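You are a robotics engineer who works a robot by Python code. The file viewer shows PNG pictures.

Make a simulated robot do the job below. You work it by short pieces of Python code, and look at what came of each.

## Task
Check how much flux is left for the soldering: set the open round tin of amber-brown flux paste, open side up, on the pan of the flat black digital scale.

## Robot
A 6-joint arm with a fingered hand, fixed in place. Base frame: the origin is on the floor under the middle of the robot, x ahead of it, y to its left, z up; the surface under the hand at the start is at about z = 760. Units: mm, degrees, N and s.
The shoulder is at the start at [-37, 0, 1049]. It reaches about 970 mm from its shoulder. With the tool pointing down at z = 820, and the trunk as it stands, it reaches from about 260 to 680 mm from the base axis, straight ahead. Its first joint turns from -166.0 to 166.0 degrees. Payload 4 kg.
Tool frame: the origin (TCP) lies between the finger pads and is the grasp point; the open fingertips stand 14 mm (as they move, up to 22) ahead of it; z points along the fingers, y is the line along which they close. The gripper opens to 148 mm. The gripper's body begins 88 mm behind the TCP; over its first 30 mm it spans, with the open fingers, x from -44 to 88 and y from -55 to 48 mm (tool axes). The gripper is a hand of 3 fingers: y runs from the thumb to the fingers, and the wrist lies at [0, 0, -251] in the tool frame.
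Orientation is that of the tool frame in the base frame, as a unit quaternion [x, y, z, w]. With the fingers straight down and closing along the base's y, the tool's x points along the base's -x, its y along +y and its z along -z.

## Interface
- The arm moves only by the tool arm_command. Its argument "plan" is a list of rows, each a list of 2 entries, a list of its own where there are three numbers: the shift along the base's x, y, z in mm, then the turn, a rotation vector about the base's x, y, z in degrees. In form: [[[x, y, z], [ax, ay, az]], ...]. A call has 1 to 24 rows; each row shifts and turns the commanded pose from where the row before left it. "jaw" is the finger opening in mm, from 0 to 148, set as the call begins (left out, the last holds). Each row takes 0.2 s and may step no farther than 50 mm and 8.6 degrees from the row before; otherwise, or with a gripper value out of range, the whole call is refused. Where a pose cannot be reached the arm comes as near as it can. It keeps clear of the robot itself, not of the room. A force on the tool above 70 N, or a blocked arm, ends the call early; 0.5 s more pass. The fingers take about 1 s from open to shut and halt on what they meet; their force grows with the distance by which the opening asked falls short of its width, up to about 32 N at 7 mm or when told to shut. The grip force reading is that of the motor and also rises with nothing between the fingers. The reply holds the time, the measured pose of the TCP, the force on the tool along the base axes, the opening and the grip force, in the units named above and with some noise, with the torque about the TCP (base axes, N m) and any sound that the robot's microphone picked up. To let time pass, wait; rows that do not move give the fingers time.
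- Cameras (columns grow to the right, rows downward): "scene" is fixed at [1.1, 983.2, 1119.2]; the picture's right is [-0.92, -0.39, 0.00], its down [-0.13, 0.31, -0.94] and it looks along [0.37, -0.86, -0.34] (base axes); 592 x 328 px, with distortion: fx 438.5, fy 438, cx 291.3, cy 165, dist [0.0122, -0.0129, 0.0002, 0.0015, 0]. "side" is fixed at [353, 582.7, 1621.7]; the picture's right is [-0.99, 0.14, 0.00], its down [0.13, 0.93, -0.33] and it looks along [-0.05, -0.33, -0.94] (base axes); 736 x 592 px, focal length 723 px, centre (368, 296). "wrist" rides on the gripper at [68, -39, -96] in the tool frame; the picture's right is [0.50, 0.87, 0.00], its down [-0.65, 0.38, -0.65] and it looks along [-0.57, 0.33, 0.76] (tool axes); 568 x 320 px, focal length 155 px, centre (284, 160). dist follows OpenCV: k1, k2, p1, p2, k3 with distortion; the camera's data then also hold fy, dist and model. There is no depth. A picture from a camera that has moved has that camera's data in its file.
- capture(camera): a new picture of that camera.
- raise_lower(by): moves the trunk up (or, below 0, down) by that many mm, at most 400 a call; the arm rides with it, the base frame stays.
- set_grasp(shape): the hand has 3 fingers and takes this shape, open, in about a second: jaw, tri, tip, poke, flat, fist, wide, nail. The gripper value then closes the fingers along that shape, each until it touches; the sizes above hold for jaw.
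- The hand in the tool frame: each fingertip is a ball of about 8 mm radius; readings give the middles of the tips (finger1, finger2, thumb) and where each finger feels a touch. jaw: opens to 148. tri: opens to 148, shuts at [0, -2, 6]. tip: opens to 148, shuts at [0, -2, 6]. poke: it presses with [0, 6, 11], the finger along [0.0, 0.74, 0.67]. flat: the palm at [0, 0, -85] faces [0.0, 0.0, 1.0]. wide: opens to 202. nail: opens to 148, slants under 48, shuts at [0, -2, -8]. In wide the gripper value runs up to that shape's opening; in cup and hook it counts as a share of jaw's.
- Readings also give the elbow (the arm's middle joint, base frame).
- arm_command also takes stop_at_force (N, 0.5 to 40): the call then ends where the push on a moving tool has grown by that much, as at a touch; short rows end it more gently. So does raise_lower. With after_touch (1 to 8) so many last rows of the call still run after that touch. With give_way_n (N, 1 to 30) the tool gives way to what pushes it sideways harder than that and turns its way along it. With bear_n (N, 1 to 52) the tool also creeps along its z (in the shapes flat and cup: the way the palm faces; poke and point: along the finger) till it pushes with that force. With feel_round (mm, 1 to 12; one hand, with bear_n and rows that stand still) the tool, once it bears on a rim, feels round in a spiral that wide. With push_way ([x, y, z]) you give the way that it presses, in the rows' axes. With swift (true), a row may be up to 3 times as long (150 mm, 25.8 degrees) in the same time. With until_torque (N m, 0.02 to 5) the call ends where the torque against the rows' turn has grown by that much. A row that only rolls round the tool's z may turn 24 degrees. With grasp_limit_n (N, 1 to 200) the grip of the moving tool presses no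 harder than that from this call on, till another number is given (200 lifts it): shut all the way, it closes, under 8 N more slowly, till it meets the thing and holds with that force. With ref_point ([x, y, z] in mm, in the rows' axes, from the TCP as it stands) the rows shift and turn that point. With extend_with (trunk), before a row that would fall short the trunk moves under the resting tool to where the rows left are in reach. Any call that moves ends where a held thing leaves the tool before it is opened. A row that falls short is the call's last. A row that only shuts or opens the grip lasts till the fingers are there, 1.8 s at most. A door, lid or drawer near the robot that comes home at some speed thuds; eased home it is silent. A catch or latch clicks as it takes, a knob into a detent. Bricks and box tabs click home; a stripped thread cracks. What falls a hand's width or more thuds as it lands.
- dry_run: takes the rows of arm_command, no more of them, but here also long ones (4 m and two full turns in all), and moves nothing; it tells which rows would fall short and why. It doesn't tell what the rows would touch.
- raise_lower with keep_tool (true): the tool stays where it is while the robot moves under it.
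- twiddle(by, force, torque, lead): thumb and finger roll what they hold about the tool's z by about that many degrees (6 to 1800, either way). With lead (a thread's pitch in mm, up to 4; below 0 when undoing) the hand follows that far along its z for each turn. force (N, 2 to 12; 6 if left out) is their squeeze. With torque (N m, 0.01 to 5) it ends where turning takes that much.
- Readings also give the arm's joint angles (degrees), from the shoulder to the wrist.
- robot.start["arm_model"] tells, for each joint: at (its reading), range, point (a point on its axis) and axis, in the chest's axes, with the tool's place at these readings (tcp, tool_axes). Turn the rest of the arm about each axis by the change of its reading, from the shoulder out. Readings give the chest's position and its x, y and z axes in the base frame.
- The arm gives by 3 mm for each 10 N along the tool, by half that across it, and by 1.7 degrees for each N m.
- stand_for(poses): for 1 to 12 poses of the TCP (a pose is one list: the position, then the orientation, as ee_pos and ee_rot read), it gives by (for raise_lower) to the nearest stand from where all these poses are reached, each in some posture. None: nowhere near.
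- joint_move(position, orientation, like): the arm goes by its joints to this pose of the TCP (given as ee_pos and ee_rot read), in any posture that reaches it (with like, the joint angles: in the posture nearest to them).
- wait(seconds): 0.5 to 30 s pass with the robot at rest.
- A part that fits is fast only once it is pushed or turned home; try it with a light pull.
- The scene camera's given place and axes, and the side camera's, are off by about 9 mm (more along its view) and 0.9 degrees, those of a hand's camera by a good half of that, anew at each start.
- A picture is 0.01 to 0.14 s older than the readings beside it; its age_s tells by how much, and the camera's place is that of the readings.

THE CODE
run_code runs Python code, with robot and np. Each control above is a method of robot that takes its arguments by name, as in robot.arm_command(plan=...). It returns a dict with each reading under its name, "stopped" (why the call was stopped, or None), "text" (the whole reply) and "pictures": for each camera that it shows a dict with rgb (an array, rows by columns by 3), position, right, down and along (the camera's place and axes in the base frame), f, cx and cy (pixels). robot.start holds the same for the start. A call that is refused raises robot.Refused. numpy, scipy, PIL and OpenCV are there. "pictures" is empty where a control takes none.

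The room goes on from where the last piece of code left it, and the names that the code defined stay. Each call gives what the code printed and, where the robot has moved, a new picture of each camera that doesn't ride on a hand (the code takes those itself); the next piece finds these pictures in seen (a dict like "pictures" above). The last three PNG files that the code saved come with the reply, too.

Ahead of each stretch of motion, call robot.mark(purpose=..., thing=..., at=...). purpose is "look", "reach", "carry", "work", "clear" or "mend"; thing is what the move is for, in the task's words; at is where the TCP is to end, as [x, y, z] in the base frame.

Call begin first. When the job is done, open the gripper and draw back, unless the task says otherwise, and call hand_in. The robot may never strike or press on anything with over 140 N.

Request:
begin()

```text
The code runs in /workdir/runs/start0.
clock: 0.0
ee_pos: [498.8, 228.8, 1021.4]
ee_rot: [0.0, 1.0, -0.001, 0.001]
contact_force: [-1.0, -0.2, -0.3]
wrist_torque: [0.0, 0.0, -0.01]
width: 148.0
grasp_force: 0.1
shape: jaw
fingertips: [[70.5, 41.1, 6.0], [-71.1, 41.1, 5.3], [-0.1, -81.9, 5.4]]
joint angles: [-25.1, 24.7, 0.0, 73.0, -4.6, 72.9, -64.0]
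elbow: [191.6, 80.5, 1336.4]
trunk travel left (down, up): [-200.0, 117.0]
chest position: [-66.1, -0.5, 1053.4]
chest axes: [[0.9839, 0.0004, -0.1789], [-0.0004, 1.0, 0.0], [0.1789, 0.0001, 0.9839]]
at 0 s; pictures: scene, side
```

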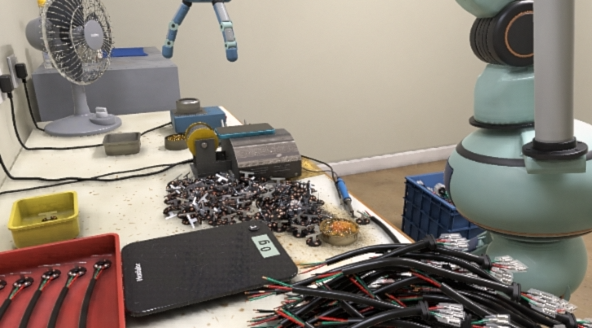

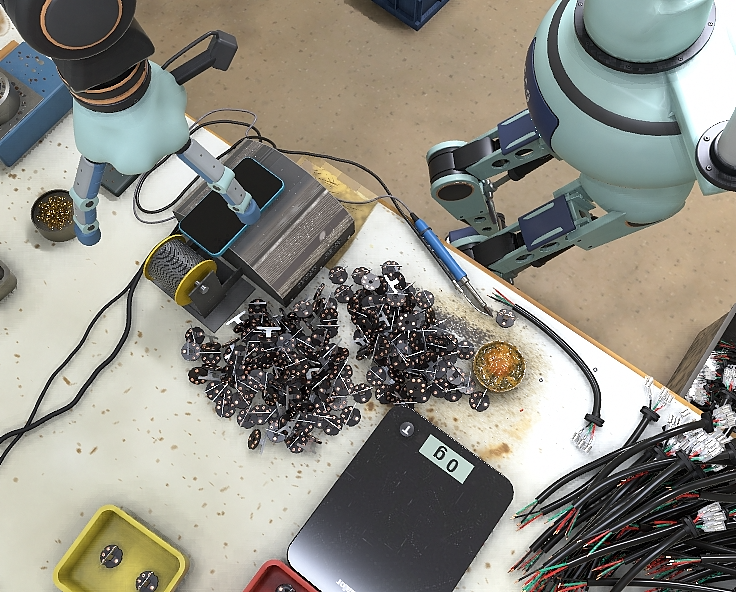

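```python
from PIL import Image
import cv2
print(robot.start.keys())
P=robot.start['pictures']
for k,v in P.items():
    print(k,{a:b for a,b in v.items() if a!='rgb'})
def crop(p,box,s,name):
    im=Image.fromarray(p['rgb']).crop(box)
    im=im.resize((im.width*s,im.height*s),Image.BICUBIC); im.save(name)
crop(P['side'],(420,270,580,430),6,'a.png')
crop(P['scene'],(280,180,400,280),8,'b.png')
w=robot.capture(camera='wrist')
print(w.keys()); print(w['text'])
Image.fromarray(w['pictures']['wrist']['rgb']).resize((1136,640),Image.BICUBIC).save('c.png')
print(robot.start['arm_model'])
```

```text
dict_keys(['stopped', 'text', 'clock', 'ee_pos', 'ee_rot', 'contact_force', 'wrist_torque', 'width', 'grasp_force', 'shape', 'fingertips', 'joint angles', 'elbow', 'trunk travel left (down, up)', 'chest position', 'chest axes', 'pictures', 'arm_model'])
scene {'position': array([1.1000e+00, 9.8320e+02, 1.1192e+03]), 'right': array([-0.9189, -0.3944,  0.    ]), 'down': array([-0.1337,  0.3115, -0.9408]), 'along': array([ 0.371 , -0.8645, -0.339 ]), 'f': 438.5, 'cx': 291.3, 'cy': 165.0, 'fy': 438.0, 'dist': array([ 0.0122, -0.0129,  0.0002,  0.0015,  0.    ]), 'model': 'radial', 'age_s': 0.131}
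wrist {'position': array([ 432.2,  187.8, 1116.9]), 'right': array([-0.5004,  0.8658, -0.0011]), 'down': array([0.6549, 0.3792, 0.6537]), 'along': array([ 0.5664,  0.3264, -0.7567]), 'f': 154.9, 'cx': 284.0, 'cy': 160.0, 'age_s': 0.123}
side {'position': array([ 353. ,  582.7, 1621.7]), 'right': array([-0.9907,  0.1362,  0.    ]), 'down': array([ 0.1284,  0.9344, -0.3323]), 'along': array([-0.0452, -0.3292, -0.9432]), 'f': 722.8, 'cx': 368.0, 'cy': 296.0, 'age_s': 0.126}
dict_keys(['stopped', 'text', 'taken', 'pictures'])
taken
{'at': [-25.07, 24.72, 0.0, 73.02, -4.56, 72.94, -63.96], 'range': [[-164.0, 164.0], [-84.0, 118.0], [0.0, 0.0], [2.0, 147.0], [-164.0, 164.0], [-115.0, 115.0], [-172.0, 172.0]], 'point': [[30.0, 0.0, -167.5], [30.0, 0.0, 0.0], [72.5, 19.9, 102.0], [203.1, 81.0, 324.2], [307.0, 129.6, 347.0], [517.9, 228.3, 315.4], [530.5, 228.3, 246.5]], 'axis': [[0.0, 0.0, -1.0], [-0.4238, 0.9058, 0.0], [0.0, 0.0, 0.0], [-0.4238, 0.9058, 0.0], [0.8975, 0.4199, -0.1346], [-0.4321, 0.8984, -0.0788], [0.1794, 0.0, -0.9838]], 'slides': [False, False, False, False, False, False, False], 'tcp': [562.9, 228.3, 68.8], 'tool_axes': [[-0.9838, -0.0003, -0.1794], [-0.0003, 1.0, 0.0], [0.1794, 0.0, -0.9838]]}
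at 0 s; pictures: a.png, b.png, c.png
```

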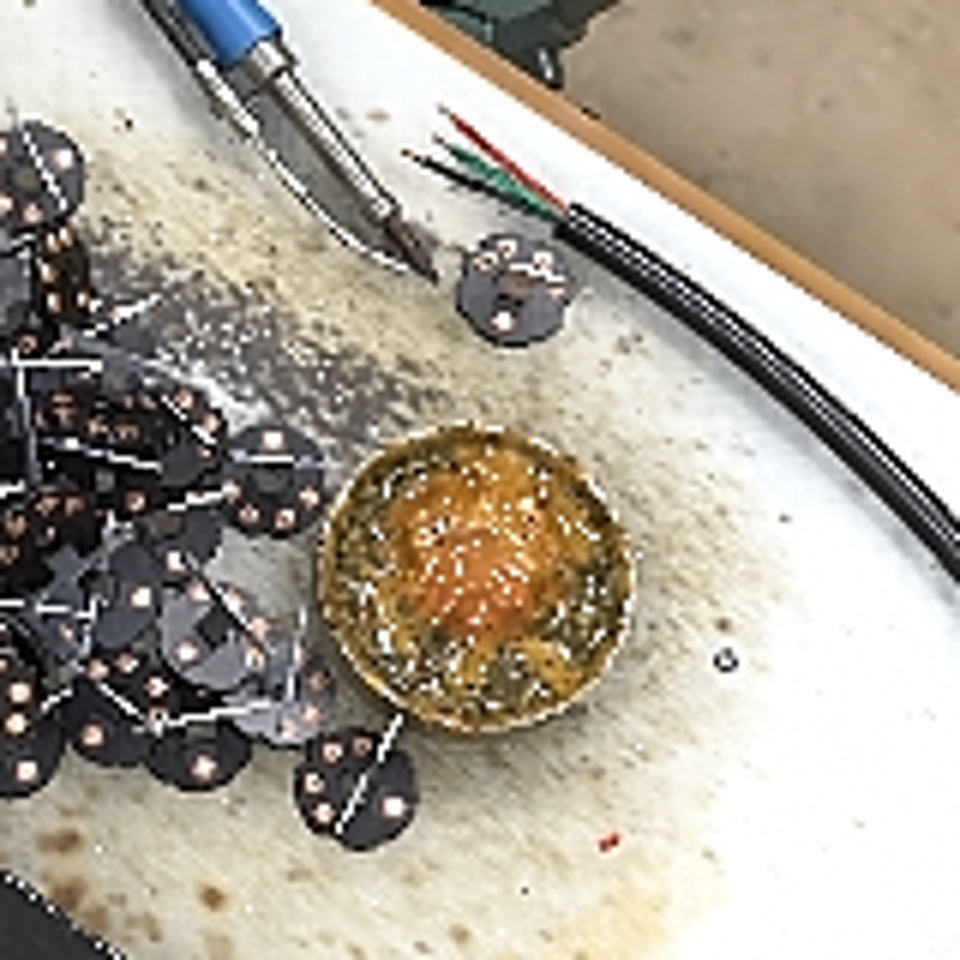

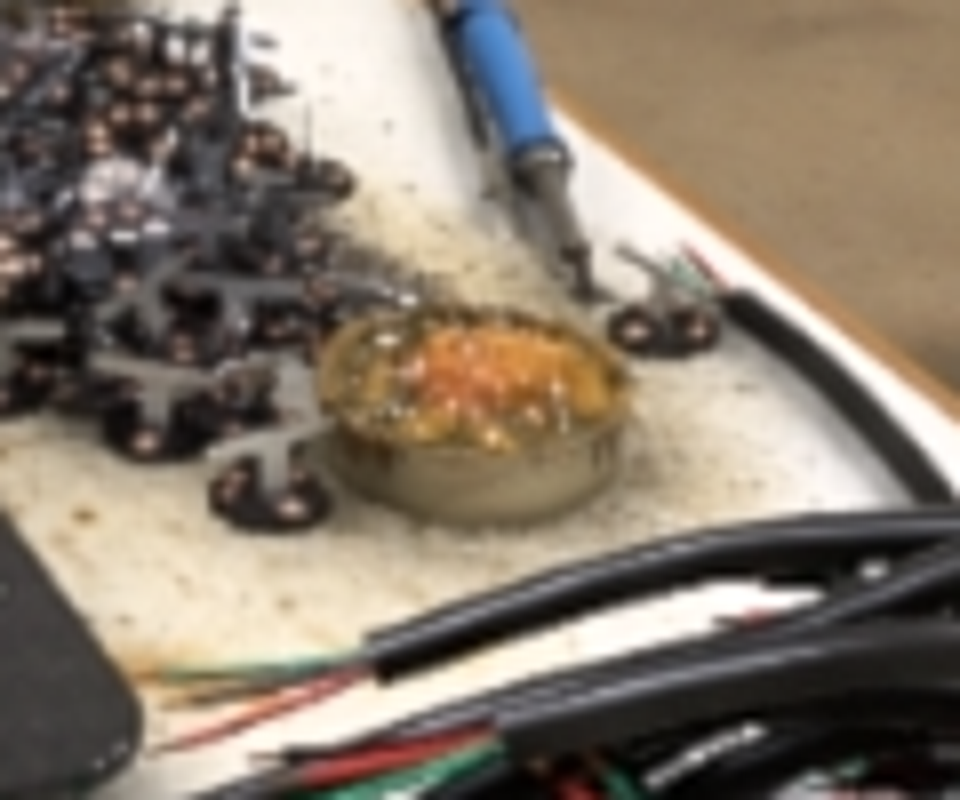

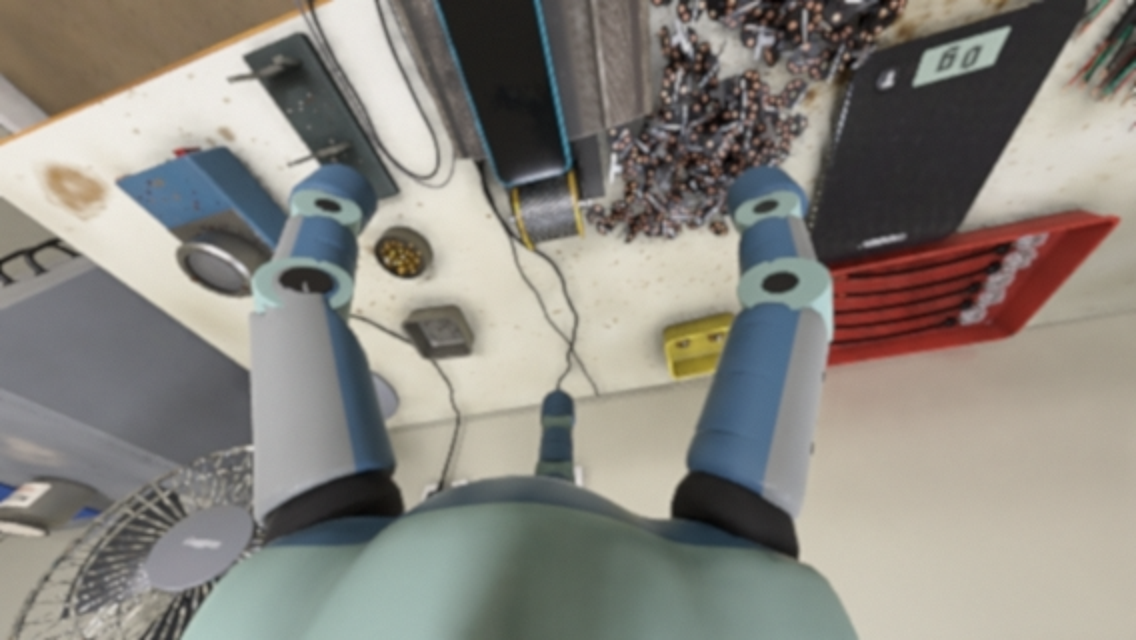

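```python
W0=w['pictures']['wrist']
def ray(p,u,v):
    if 'dist' in p:
        K=np.array([[p['f'],0,p['cx']],[0,p['fy'],p['cy']],[0,0,1]])
        x,y=cv2.undistortPoints(np.array([[[u,v]]],float),K,np.array(p['dist']))[0,0]
    else:
        x,y=(u-p['cx'])/p['f'],(v-p['cy'])/p['f']
    d=p['along']+x*p['right']+y*p['down']
    return np.array(p['position'],float),d/np.linalg.norm(d)
def onz(p,u,v,z):
    o,d=ray(p,u,v); return o+d*(z-o[2])/d[2]
def tri(obs):
    A=np.zeros((3,3));b=np.zeros(3);R=[]
    for p,u,v in obs:
        o,d=ray(p,u,v);M=np.eye(3)-np.outer(d,d);A+=M;b+=M@o;R.append((o,M))
    x=np.linalg.solve(A,b)
    return x.round(1),[round(np.linalg.norm(M@(x-o)),1) for o,M in R]
def proj(p,X):
    X=np.atleast_2d(X)-p['position']
    x=X@p['right']/(X@p['along']);y=X@p['down']/(X@p['along'])
    if 'dist' in p:
        k1,k2,p1,p2,k3=p['dist'];r2=x*x+y*y;f=1+k1*r2+k2*r2*r2
        x,y=x*f+2*p1*x*y+p2*(r2+2*x*x),y*f+p1*(r2+2*y*y)+2*p2*x*y
    return np.c_[p['cx']+p['f']*x,p['cy']+p.get('fy',p['f'])*y]
S,C=P['side'],P['scene']
print('tin rim',tri([(S,420+478/6,270+577/6),(C,280+474/8,180+378/8)]))
print('disc',tri([(S,420+355/6,270+790/6),(C,280+270/8,180+497/8)]))
print('disc2',tri([(S,420+513/6,270+290/6),(C,280+664/8,180+330/8)]))
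print('iron tip',tri([(S,420+437/6,270+280/6),(C,280+590/8,180+300/8)]))
print('button',tri([(S,407,429),(C,253.5,227.5),(W0,887/2,78/2)]))
print('display',tri([(S,446,459),(C,265.5,246),(W0,960/2,57/2)]))
crop(S,(260,380,540,592),4,'a.png')
crop(C,(100,200,320,328),5,'b.png')
crop(W0,(380,0,568,160),6,'c.png')
```

```text
tin rim (array([172. , 402. , 800.3]), [np.float64(1.5), np.float64(1.5)])
disc (array([200.7, 437.2, 786.3]), [np.float64(1.9), np.float64(1.9)])
disc2 (array([150. , 341.5, 786.4]), [np.float64(1.8), np.float64(1.8)])
iron tip (array([166. , 338.3, 788.8]), [np.float64(1.2), np.float64(1.2)])
button (array([299.1, 444.4, 782. ]), [np.float64(15.6), np.float64(11.0), np.float64(13.9)])
display (array([259.3, 484.4, 779.3]), [np.float64(14.9), np.float64(11.3), np.float64(13.9)])
at 0 s; pictures: a.png, b.png, c.png
```

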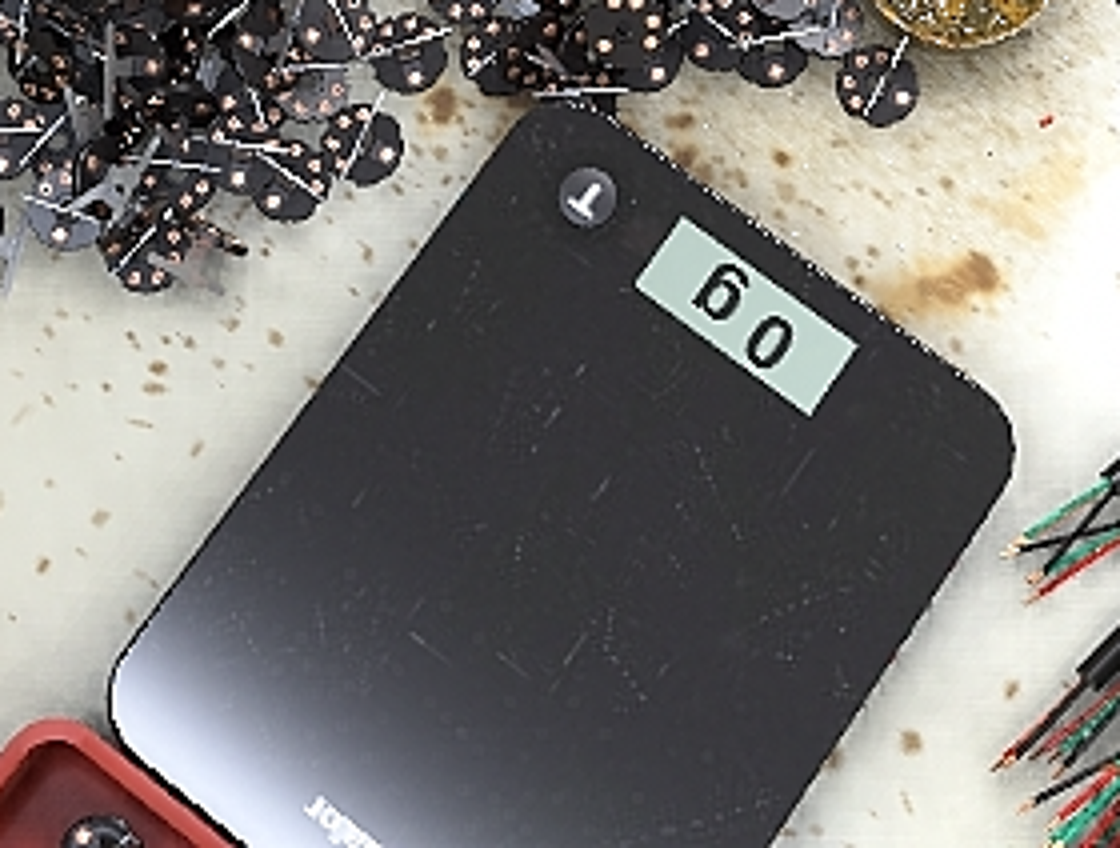

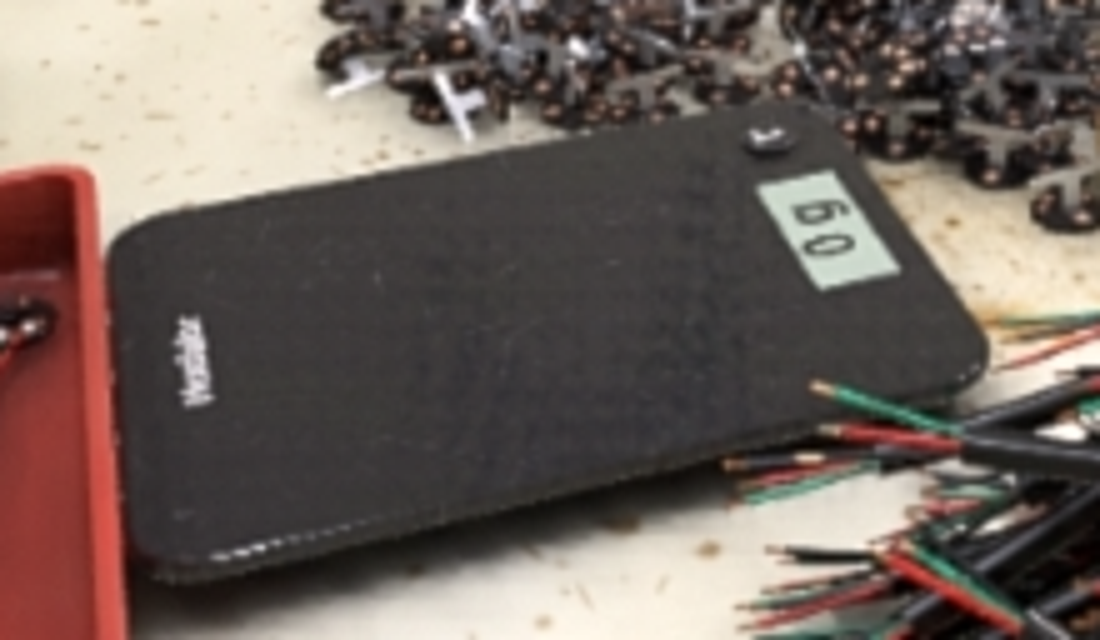

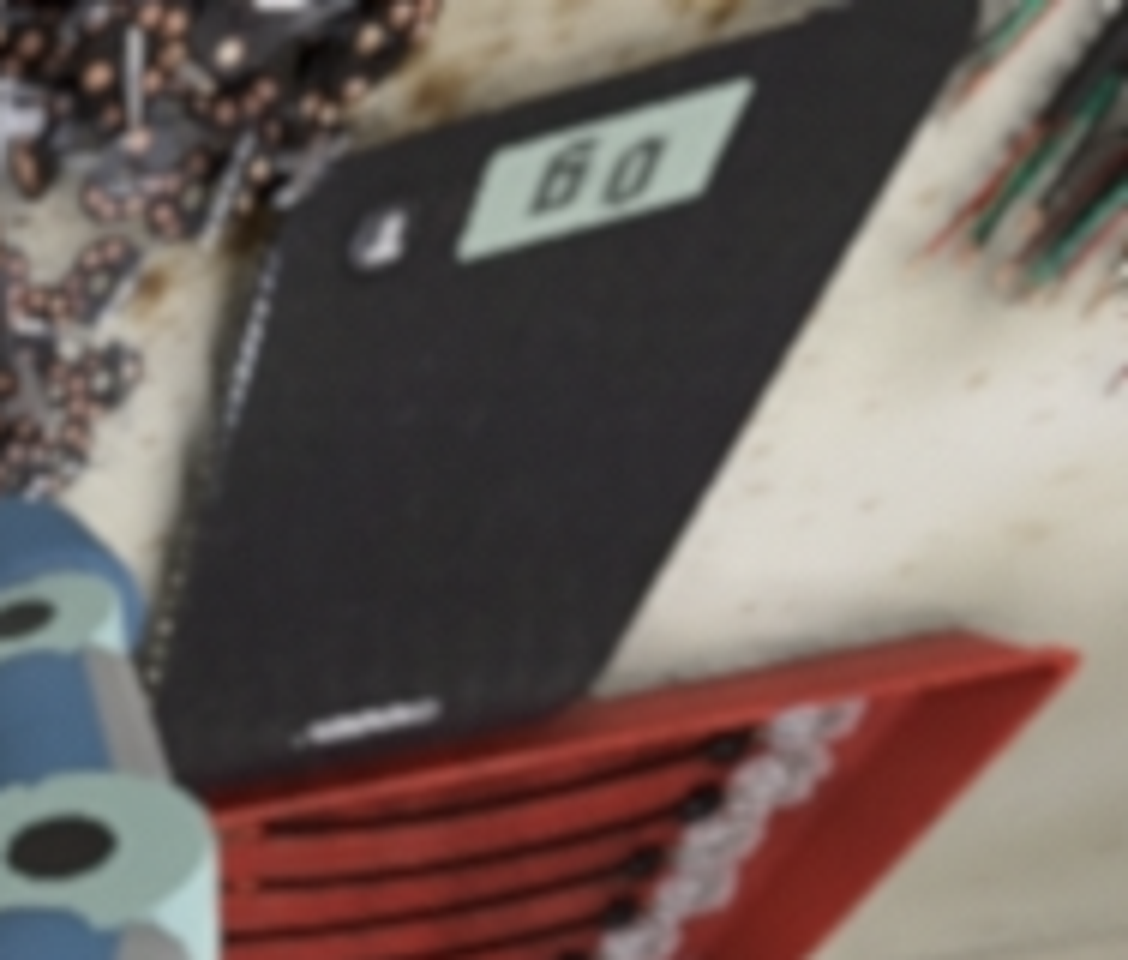

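```python
from scipy.spatial.transform import Rotation as Rot
st=robot.start
Rt=Rot.from_quat(st['ee_rot']).as_matrix()
tips=np.array(st['ee_pos'])+np.array(st['fingertips'])@Rt.T
print(tips); print(proj(S,tips)); print(proj(C,tips)); print(proj(W0,tips))
def cropm(p,box,s,name,pts=None):
    im=Image.fromarray(p['rgb']).crop(box)
    im=np.array(im.resize((im.width*s,im.height*s),Image.BICUBIC))
    if pts is not None:
        for u,v in pts: cv2.circle(im,(int((u-box[0])*s),int((v-box[1])*s)),4,(255,0,0),-1)
    Image.fromarray(im).save(name)
cropm(S,(20,120,300,320),4,'a.png',proj(S,tips))
cropm(C,(90,0,320,180),5,'b.png',proj(C,tips))
cropm(W0,(100,0,400,220),4,'c.png',proj(W0,tips))
```

```text
[[ 428.31222318  269.88777682 1015.17682445]
 [ 569.91053998  269.88946002 1016.16002108]
 [ 498.91063598  146.88936402 1016.16402127]]
[[241.8557315  208.75127251]
 [ 87.83364541 227.21682649]
 [159.83085609 104.82256779]]
[[231.14170413  66.91189286]
 [168.6435707   62.7499061 ]
 [231.9712581   58.03241036]]
[[395.53088406 102.1750395 ]
 [285.94542675 207.45770255]
 [178.29285292 102.02228795]]
at 0 s; pictures: a.png, b.png, c.png
```

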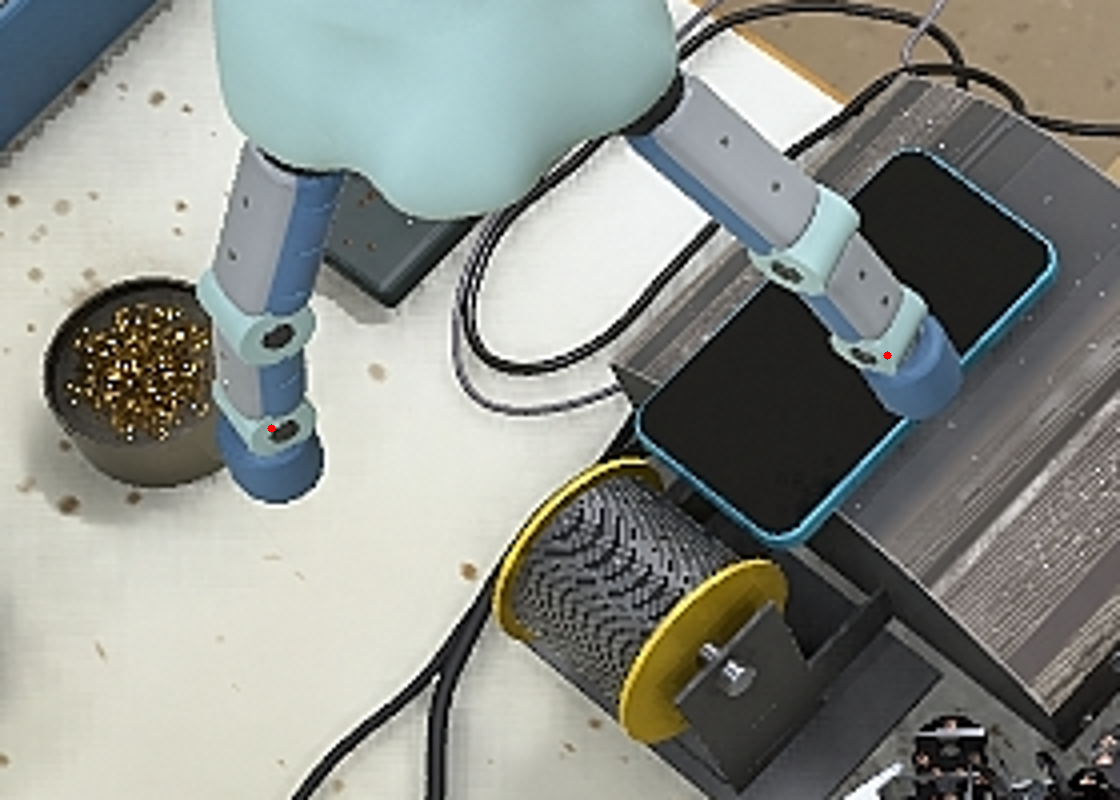

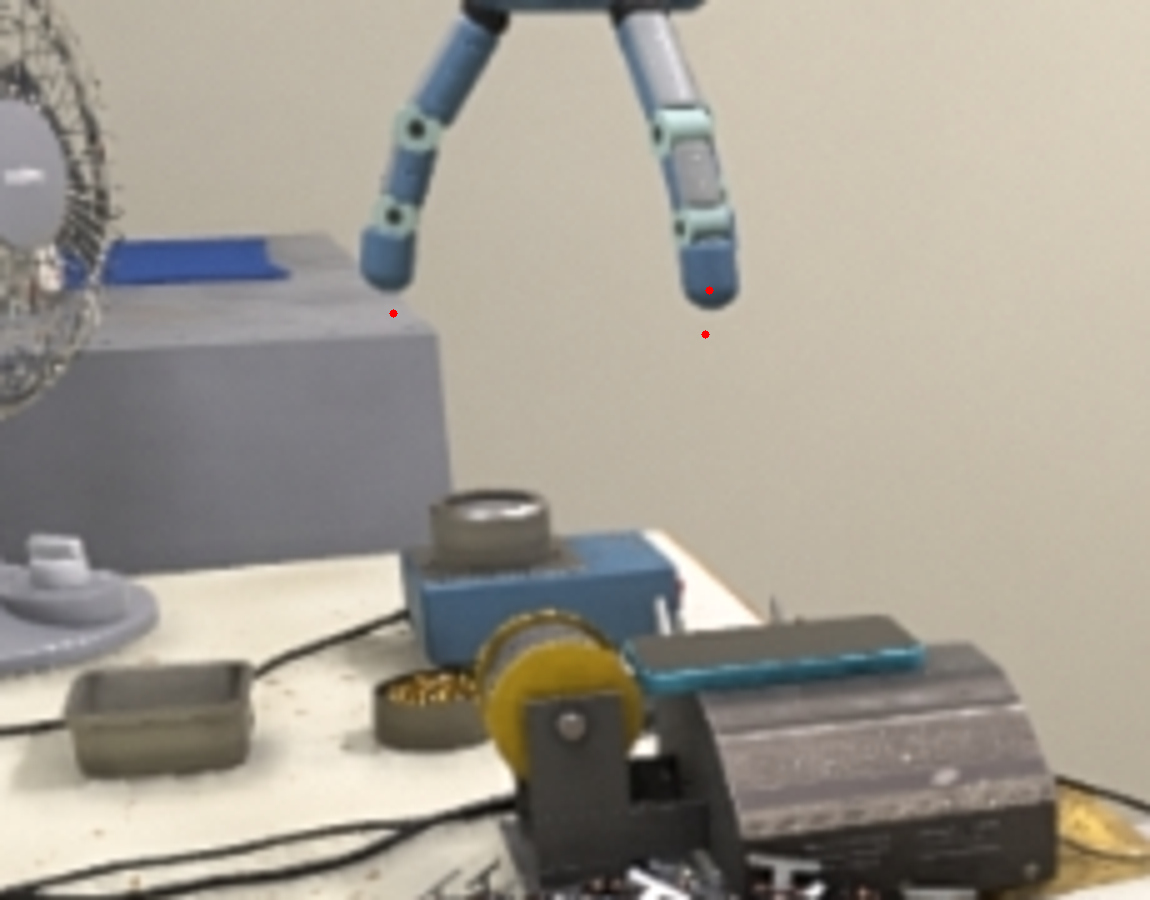

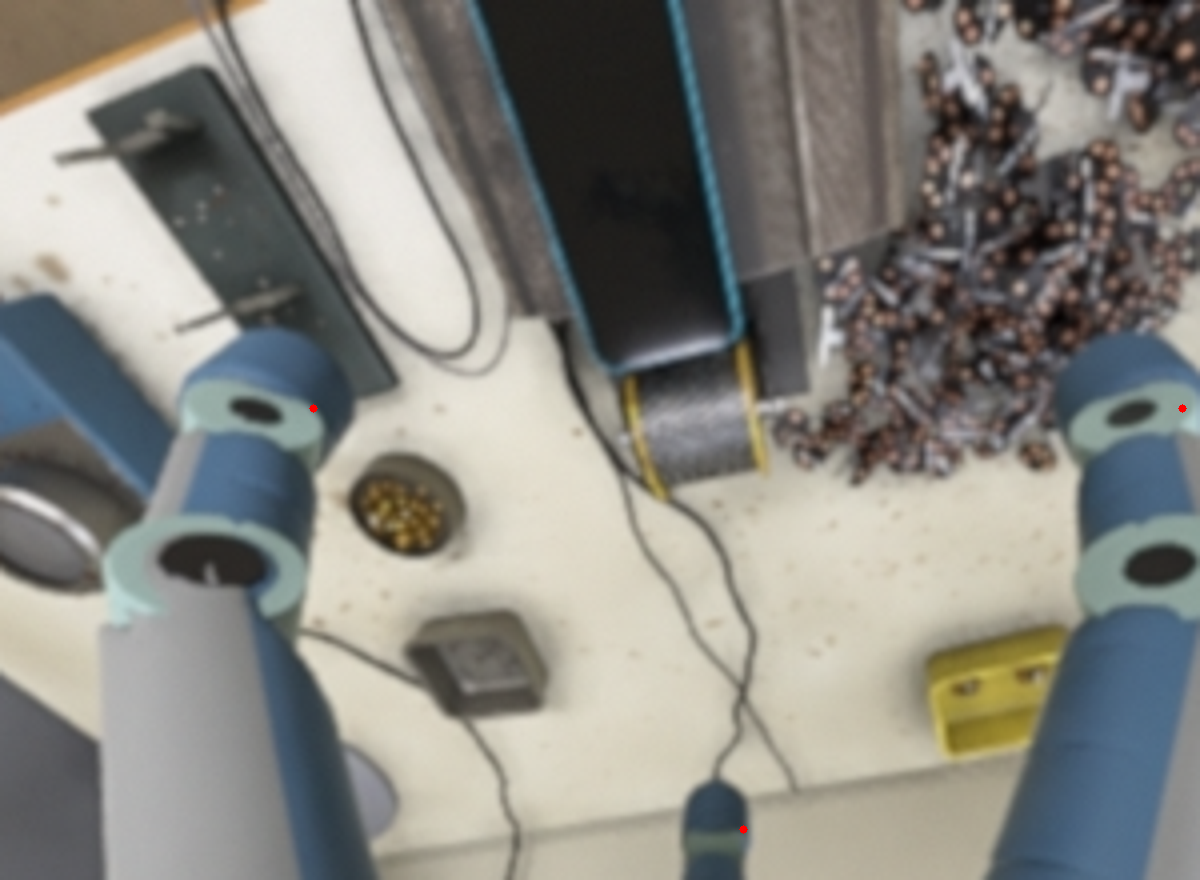

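```python
cropm(S,(0,380,320,592),4,'a.png')
cropm(C,(0,140,220,328),5,'b.png')
cropm(W0,(260,100,568,220),4,'c.png')
```

```text
at 0 s; pictures: a.png, b.png, c.png
```

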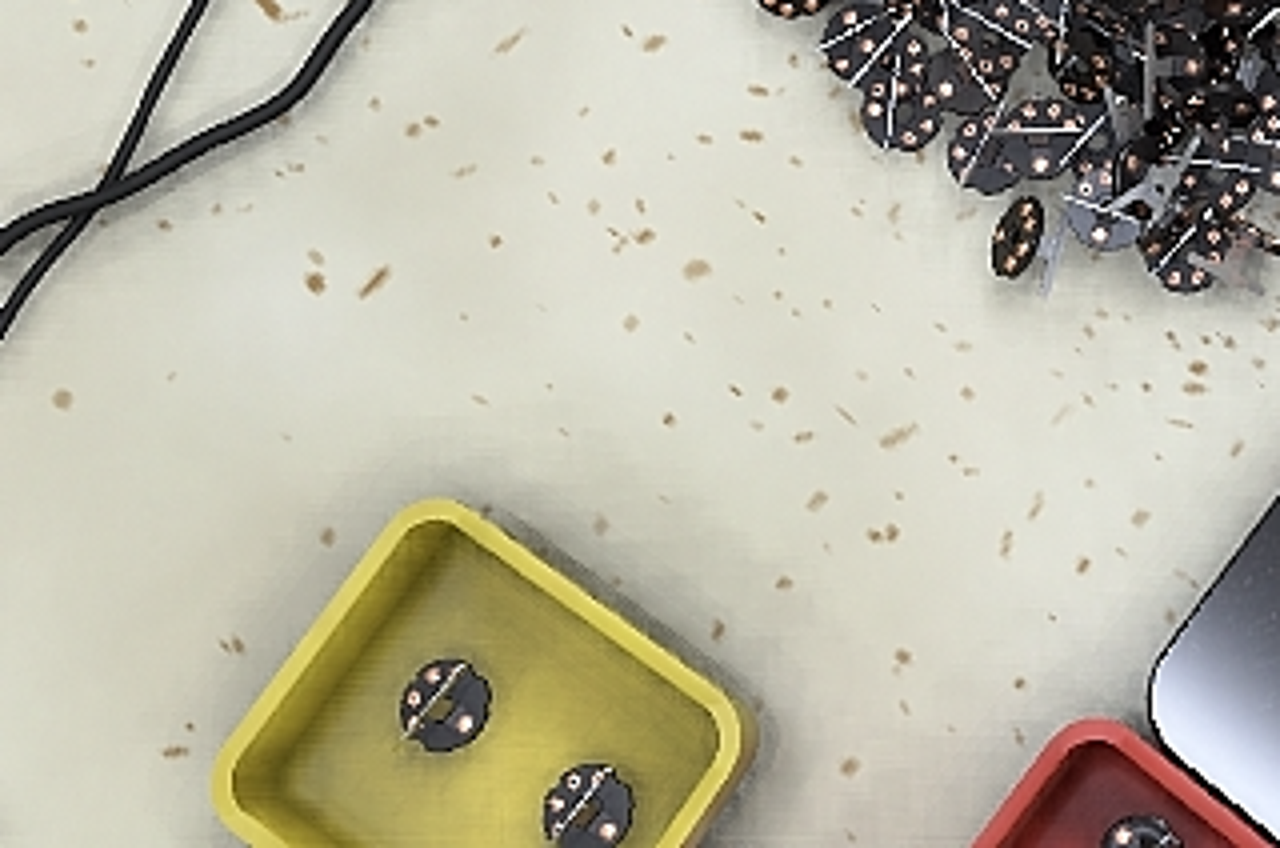

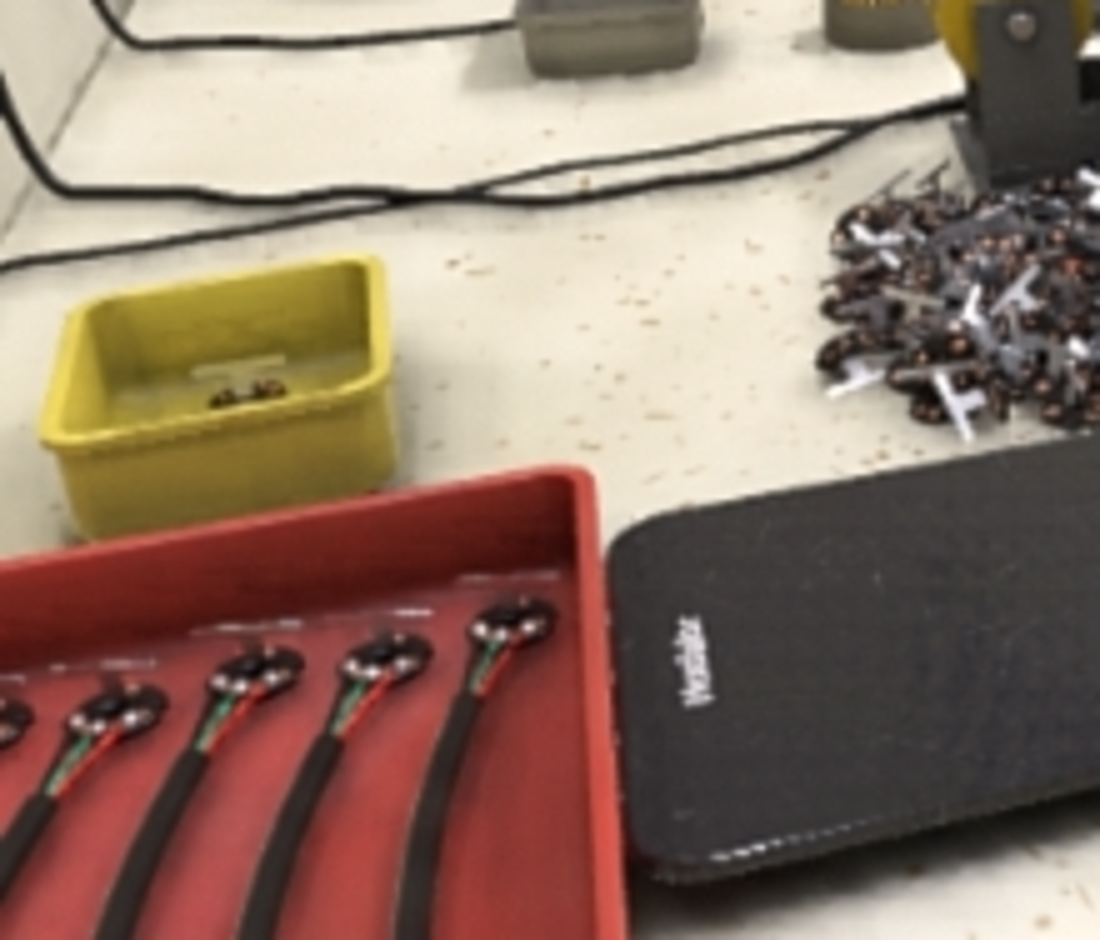

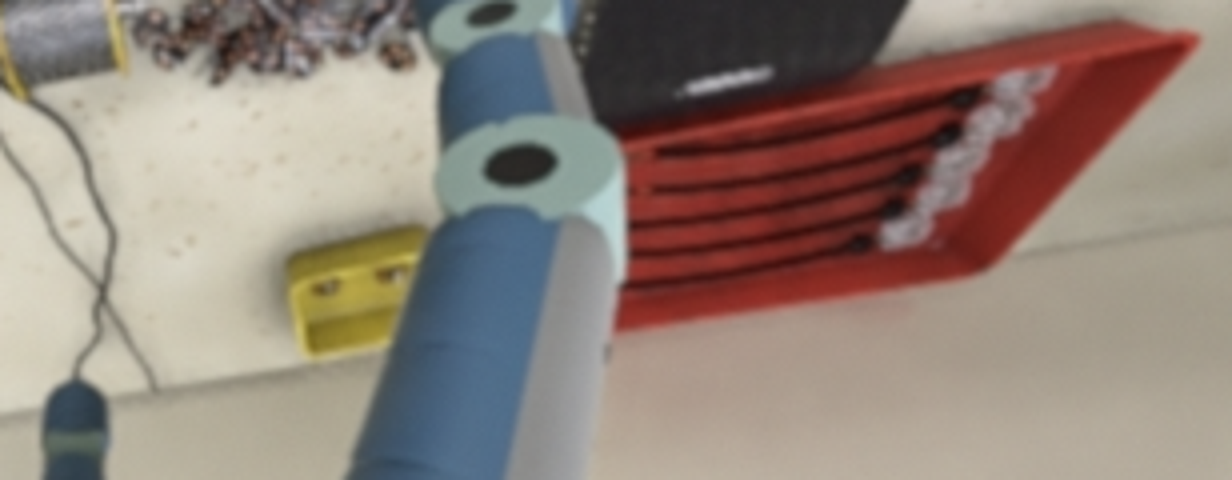

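```python
from scipy.optimize import least_squares
def q(x0,y0,s,X,Y): return (x0+X/s,y0+Y/s)
views={'S':S,'C':C,'W0':W0}
hand={'W0':(np.array(st['ee_pos']),Rt)}
obs={
 'd1':{'S':q(260,380,4,682,217),'C':q(100,200,5,833,171),'W0':q(380,0,6,494,155)},
 'd2':{'S':q(260,380,4,859,347),'C':q(100,200,5,901,273),'W0':q(380,0,6,754,77)},
 'd3':{'S':q(260,380,4,813,416),'C':q(100,200,5,821,291),'W0':q(380,0,6,704,195)},
 'd4':{'S':q(260,380,4,635,286),'C':q(100,200,5,756,184),'W0':q(380,0,6,457,263)},
 'btn':{'S':q(260,380,4,587,197),'C':q(100,200,5,768,135),'W0':q(380,0,6,382,238)},
 'logo':{'S':q(260,380,4,313,803),'C':q(100,200,5,190,318),'W0':q(380,0,6,310,735)},
 'tin':{'S':q(420,270,6,478,577),'C':q(280,180,8,474,378)},
 'disc':{'S':q(420,270,6,355,790),'C':q(280,180,8,270,494)},
 'disc2':{'S':q(420,270,6,513,290),'C':q(280,180,8,664,328)},
 'iron':{'S':q(420,270,6,437,280),'C':q(280,180,8,590,300)},
 'cross':{'S':q(0,380,4,103,195),'C':q(0,140,5,432,197),'W0':q(260,100,4,104,295)},
 'ydisc':{'S':q(0,380,4,446,705),'C':q(0,140,5,248,395),'W0':q(260,100,4,326,287)},
 'ycorner':{'S':q(0,380,4,440,508),'C':q(0,140,5,374,259),'W0':q(260,100,4,294,283)},
 'spot':{'S':q(0,380,4,316,283),'C':q(0,140,5,452,264)},
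 'spot2':{'S':q(0,380,4,375,282),'C':q(0,140,5,480,270),'W0':q(260,100,4,182,252)},
 'spot3':{'S':q(260,380,4,910,741),'C':q(100,200,5,708,548)},
 'spot4':{'S':q(260,380,4,781,158),'C':q(280,180,8,85,515)},
 'bolt':{'S':q(20,120,4,738,680),'C':q(90,0,5,570,725),'W0':q(100,0,4,783,403)},
 'wool':{'S':q(20,120,4,143,368),'C':q(90,0,5,437,690),'W0':q(100,0,4,400,515)},
 'rdisc':{'S':q(0,380,4,1143,858),'C':q(0,140,5,512,620)},
}
known={'f1':(tips[0],{'S':q(20,120,4,918,385),'C':q(90,0,5,711,288),'W0':q(100,0,4,1115,380)}),
       'f2':(tips[1],{'S':q(20,120,4,274,468),'C':q(90,0,5,387,273),'W0':q(100,0,4,716,808)}),
       'th':(tips[2],{'W0':q(100,0,4,280,380)})}
tablepts=['spot','spot2','spot3','spot4']
def adj(k,x):
    p=dict(views[k])
    if k in hand:
        t,R=hand[k]; dx=R@x[12:15]; dr=R@x[15:18]
    else:
        i={'S':0,'C':6}[k]; dx=x[i:i+3]; dr=x[i+3:i+6]
    Q=Rot.from_rotvec(np.radians(dr)).as_matrix()
    p['position']=p['position']+dx
    for a in('right','down','along'): p[a]=Q@p[a]
    return p
def fit(ztab_sig=4,extra=None):
    names=list(obs)
    X0=[tri([(views[k],*uv) for k,uv in obs[n].items()])[0] for n in names]
    x0=np.r_[np.zeros(18),760,np.ravel(X0)]
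    def res(x):
        cams={k:adj(k,x) for k in views}; r=[]
        X=dict(zip(names,x[19:].reshape(-1,3)))
        for n in names:
            for k,uv in obs[n].items(): r+=list((proj(cams[k],X[n])[0]-uv)/0.6)
        for n,(Xk,o) in known.items():
            for k,uv in o.items(): r+=list((proj(cams[k],Xk)[0]-uv)/(2.5 if k in hand else 1.2))
        r+=list(x[0:3]/6)+list(x[3:6]/0.6)+list(x[6:9]/6)+list(x[9:12]/0.6)+list(x[12:15]/3.5)+list(x[15:18]/0.35)
        r+=[(X[n][2]-x[18])/0.5 for n in tablepts]+[(x[18]-760)/ztab_sig]
        r+=[(X[n][2]-X['d1'][2])/0.3 for n in('d2','d3','d4','logo')]
        if extra: r+=extra(x,cams,X)
        return np.array(r)
    s=least_squares(res,x0,loss='soft_l1',f_scale=1.5)
    x=s.x; cams={k:adj(k,x) for k in views}; X=dict(zip(names,x[19:].reshape(-1,3)))
    print('cam',x[:18].round(2).reshape(3,6),'table',x[18].round(1),'cost',s.cost)
    for n in names: print(n,X[n].round(1),{k:(proj(cams[k],X[n])[0]-uv).round(1).tolist() for k,uv in obs[n].items()})
    for n,(Xk,o) in known.items(): print(n,{k:(proj(cams[k],Xk)[0]-uv).round(1).tolist() for k,uv in o.items()})
    return x,cams,X
xf,cams,X=fit()
def top(p,cx,cy,z,half,s,name=None):
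    # picture: right = -y, up = +x
    n=int(2*half*s); g=(np.arange(n)+.5)/s-half
    xx=cx-g[:,None]+0*g[None,:]; yy=cy-g[None,:]+0*g[:,None]
    uv=proj(p,np.c_[xx.ravel(),yy.ravel(),np.full(n*n,z)]).reshape(n,n,2).astype(np.float32)-0.5
    im=cv2.remap(p['rgb'],uv[...,0],uv[...,1],cv2.INTER_CUBIC)
    if name: Image.fromarray(im).save(name)
    return im
_=top(cams['S'],X['tin'][0],X['tin'][1],xf[18]+4,100,5,'a.png')
```

```text
cam [[  7.09 -12.98  -9.49   0.03  -0.14  -0.5 ]
 [  3.15  -0.87  -8.07   0.68   0.03  -0.02]
 [  1.51   6.96  -7.82  -0.02   0.7   -0.37]] table 760.6 cost 39.15679579680193
d1 [273.  455.8 778.6] {'S': [0.1, -0.2], 'C': [-0.3, -0.0], 'W0': [0.2, 0.1]}
d2 [229.6 499.1 778.6] {'S': [0.3, -0.1], 'C': [0.2, -0.3], 'W0': [0.0, 0.6]}
d3 [246.5 516.4 778.6] {'S': [0.0, 0.4], 'C': [-0.1, -0.3], 'W0': [-0.4, -0.7]}
d4 [290.1 473.2 778.7] {'S': [-0.4, -0.0], 'C': [-0.2, 0.5], 'W0': [0.2, -0.5]}
btn [299.5 446.7 780.6] {'S': [-0.2, -0.0], 'C': [0.0, 0.1], 'W0': [0.2, -0.1]}
logo [398.  595.6 778.6] {'S': [0.1, -0.1], 'C': [-0.1, 0.1], 'W0': [-0.1, 0.1]}
tin [178.  388.8 777. ] {'S': [0.0, -0.0], 'C': [-0.0, 0.0]}
disc [207.7 424.5 763.3] {'S': [0.1, -0.1], 'C': [-0.2, 0.1]}
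disc2 [155.3 327.5 762.8] {'S': [0.1, -0.1], 'C': [-0.2, 0.1]}
iron [171.3 324.  764.9] {'S': [-0.2, 0.2], 'C': [0.4, -0.1]}
cross [736.4 380.1 768.2] {'S': [0.5, -0.0], 'C': [-4.5, -0.5], 'W0': [-1.0, -0.6]}
ydisc [641.7 535.1 768.5] {'S': [0.2, 0.0], 'C': [-0.0, 0.0], 'W0': [-0.4, 0.6]}
ycorner [631.9 485.3 799.2] {'S': [-0.0, -0.3], 'C': [0.0, 0.4], 'W0': [0.4, 0.8]}
spot [678.9 413.3 760.5] {'S': [-0.1, 0.2], 'C': [0.3, -0.1]}
spot2 [662.5 415.2 760.7] {'S': [-0.6, -0.0], 'C': [0.3, 0.3], 'W0': [1.4, -2.2]}
spot3 [233.8 604.3 760.6] {'S': [0.1, -0.0], 'C': [-0.1, -0.0]}
spot4 [239.3 440.8 760.5] {'S': [0.1, -0.0], 'C': [-0.1, -0.1]}
bolt [506.2 265.7 836.5] {'S': [-0.1, 0.2], 'C': [0.6, -0.1], 'W0': [-0.1, 0.1]}
wool [694.  113.6 786.4] {'S': [0.1, -0.0], 'C': [-0.0, 0.1], 'W0': [-0.1, 0.2]}
rdisc [456.9 601.7 767. ] {'S': [-0.2, 0.2], 'C': [0.3, -0.0]}
f1 {'S': [-1.7, 0.1], 'C': [-0.1, 0.1], 'W0': [-0.2, 2.1]}
f2 {'S': [2.4, -0.3], 'C': [1.6, -0.6], 'W0': [-0.2, 0.4]}
th {'W0': [1.2, 1.0]}
at 0 s; pictures: a.png
```

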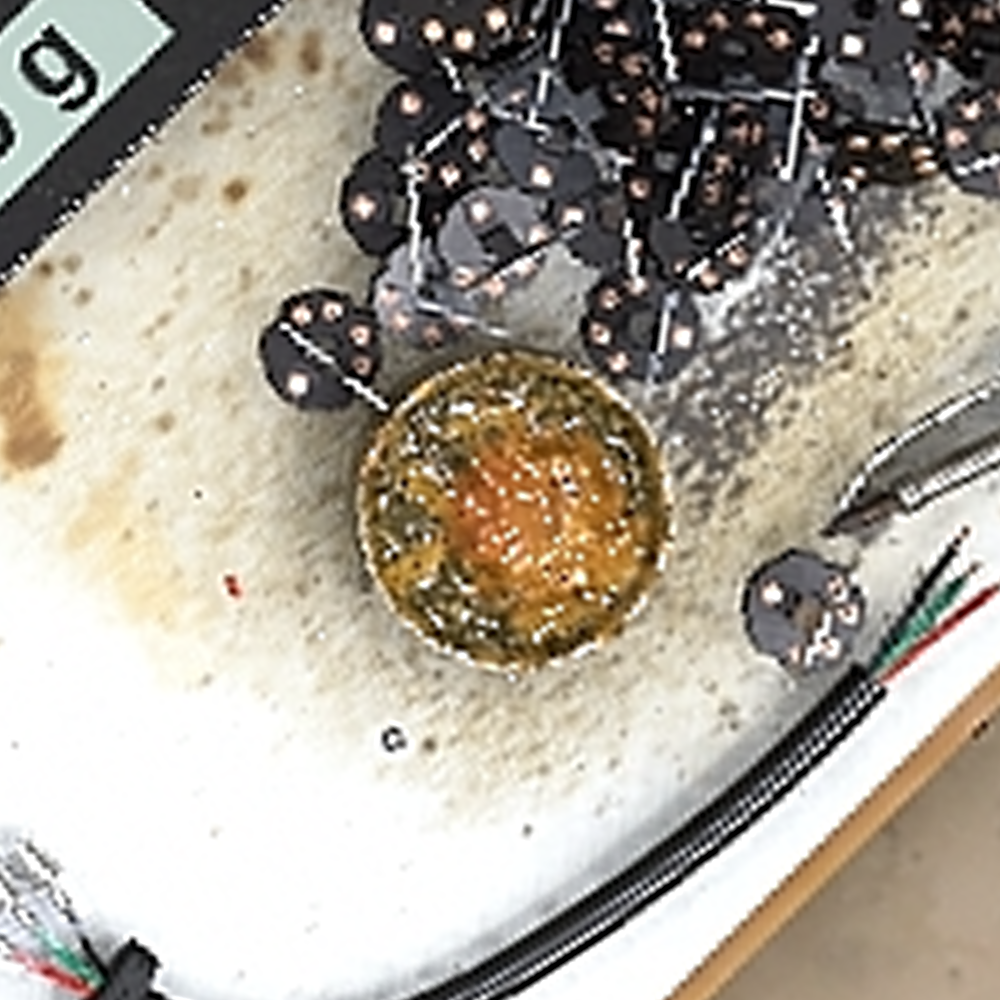

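```python
Sa,Ca=cams['S'],cams['C']
print('A bar',tri([(Sa,*q(420,270,6,338,832)),(Ca,*q(280,180,8,208,455))]),tri([(Sa,*q(420,270,6,400,718)),(Ca,*q(280,180,8,328,422))]))
print('C bar',tri([(Sa,*q(420,270,6,325,462)),(Ca,*q(280,180,8,418,295))]),tri([(Sa,*q(420,270,6,215,458)),(Ca,*q(280,180,8,330,278))]))
print('C disc',onz(Sa,*q(420,270,6,268,480),763))
rim=np.array([onz(Sa,*q(420,270,6,*p),777) for p in[(320,577),(636,577),(478,424),(478,730)]]);print(rim, np.linalg.norm(rim[0]-rim[1]),np.linalg.norm(rim[2]-rim[3]))
_=top(Sa,300,540,778.6,160,3,'b.png')
def Rz(a): return Rot.from_euler('z',a,degrees=True)
Rdown=Rot.from_quat([0,1,0,0])
def rows(p0,R0,p1,R1,n,ease=True):
    t=np.linspace(0,1,n+1); s=t*t*(3-2*t) if ease else t
    rv=(R1*R0.inv()).as_rotvec(degrees=True); d=np.array(p1,float)-np.array(p0,float)
    return [[(d*k).round(3).tolist(),(rv*k).round(3).tolist()] for k in np.diff(s)]
az=2.5; u=np.array([np.cos(np.radians(az)),np.sin(np.radians(az)),0])
Rg=Rz(az-90)*Rdown
hov=np.r_[X['tin'][:2],845]-13*u
plan=rows(st['ee_pos'],Rot.from_quat(st['ee_rot']),hov,Rg,16)
print(hov, robot.dry_run(plan=plan+[[[0,0,-70],[0,0,0]],[[0,0,70],[0,0,0]],[[140,150,0],[0,0,0]],[[0,0,-55],[0,0,0]]])['text'])
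```

```text
A bar (array([215.6, 434.6, 775.7]), [np.float64(0.6), np.float64(0.6)]) (array([199. , 414.3, 775.8]), [np.float64(0.3), np.float64(0.3)])
C bar (array([201.2, 360.2, 776.4]), [np.float64(2.3), np.float64(2.3)]) (array([222.3, 355.4, 773.9]), [np.float64(2.4), np.float64(2.4)])
C disc [212.94466019 359.95926287 763.        ]
[[208.94888332 384.34199162 777.        ]
 [147.28756368 393.39958207 777.        ]
 [171.71399037 358.15832527 777.        ]
 [184.36547871 418.85674905 777.        ]] 62.323015688203654 62.00289354034526
[165.05014764 388.26915248 845.        ] every row is in reach
fingertips at the last pose, as now bent (base frame): [[344.0, 611.0, 783.0], [350.0, 469.0, 783.0], [224.0, 534.0, 783.0]]
at 0 s; pictures: scene, side, b.png
```

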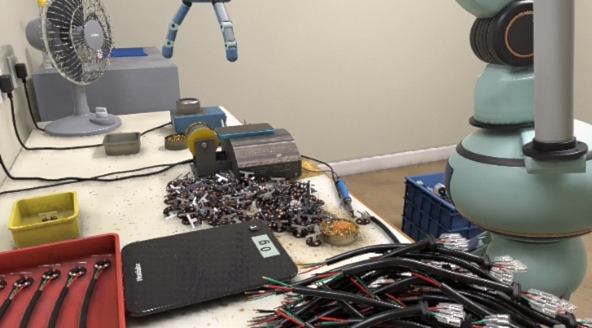

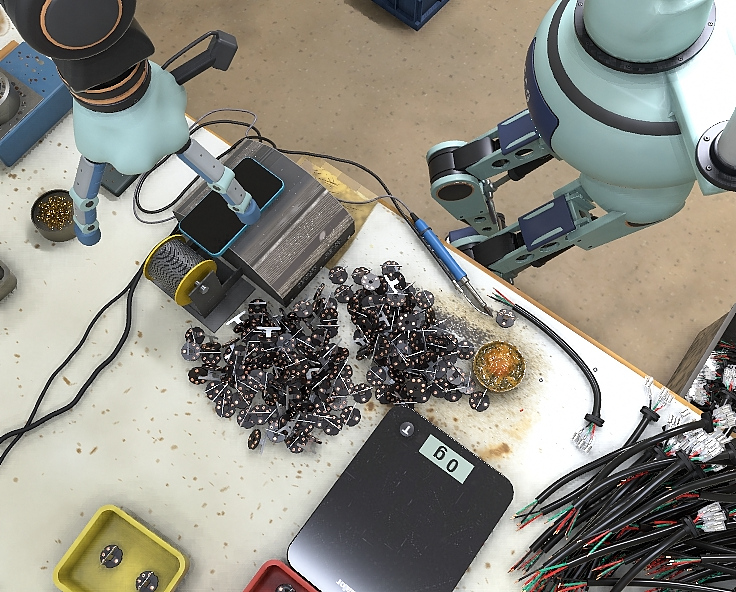

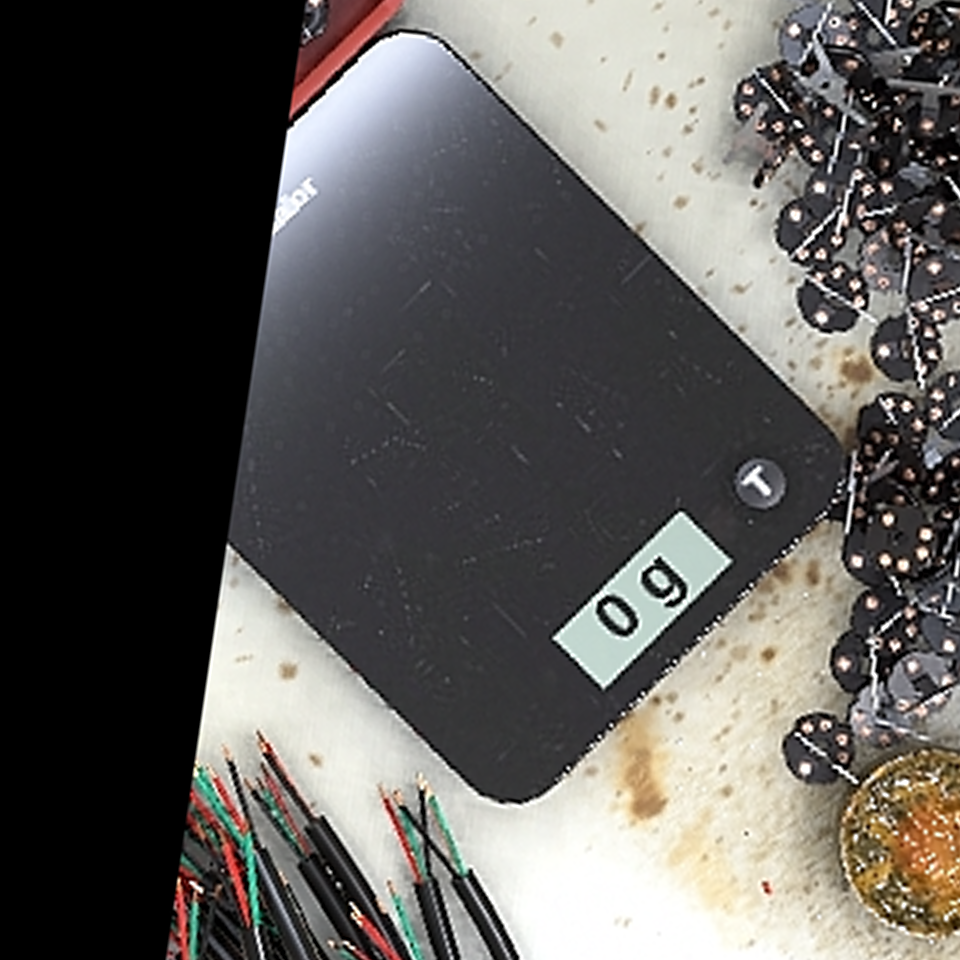

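```python
hov[2]=835
robot.mark(purpose='reach',thing='open round tin of flux paste',at=[165,388,778])
r=robot.arm_command(plan=rows(st['ee_pos'],Rot.from_quat(st['ee_rot']),hov,Rg,16),jaw=84)
print(r['text'])
cmd_p=hov.copy(); cmd_R=Rg
W1=robot.capture(camera='wrist')['pictures']['wrist']
S1=robot.capture(camera='side')['pictures']['side']
C1=robot.capture(camera='scene')['pictures']['scene']
r1=r
R1=Rot.from_quat(r['ee_rot']).as_matrix()
tips1=np.array(r['ee_pos'])+np.array(r['fingertips'])@R1.T
print(tips1, W1['position'])
views['W1']=W1; hand['W1']=(np.array(r['ee_pos']),R1)
W1a=adj('W1',xf)
cropm(W1,(0,0,568,320),3,'a.png',proj(W1a,np.r_[tips1,[X[n] for n in('tin','disc','disc2','iron','d1','d2','btn')]]))
cropm(C1,(270,120,420,270),7,'b.png',proj(Ca,tips1))
cropm(S1,(420,270,620,450),5,'c.png',proj(Sa,tips1))
```

```text
clock: 3.7
ee_pos: [166.1, 388.2, 835.1]
ee_rot: [0.691, 0.722, 0.0, 0.0]
contact_force: [-0.1, 0.4, -0.6]
wrist_torque: [0.02, 0.0, -0.03]
width: 84.5
grasp_force: 0.0
shape: jaw
fingertips: [[43.5, 24.4, 5.8], [-43.2, 26.0, 6.2], [0.0, -50.0, 6.4]]
joint angles: [-63.5, 25.1, 0.0, 117.3, -16.6, 34.1, 74.5]
elbow: [103.9, 174.0, 1349.4]
joints allow a turn about the tool's z of: [90.0, -240.0]
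trunk travel left (down, up): [-200.0, 117.0]
chest position: [-66.1, -0.5, 1053.4]
chest axes: [[0.9839, 0.0, -0.1788], [0.0, 1.0, 0.0], [0.1788, 0.0, 0.9839]]
[[188.56873599 432.7282596  829.3       ]
 [193.96961257 346.18185279 828.9       ]
 [116.14810942 386.00714182 828.7       ]] [125.4 453.6 929.9]
at 4 s; pictures: scene, side, a.png, b.png, c.png
```

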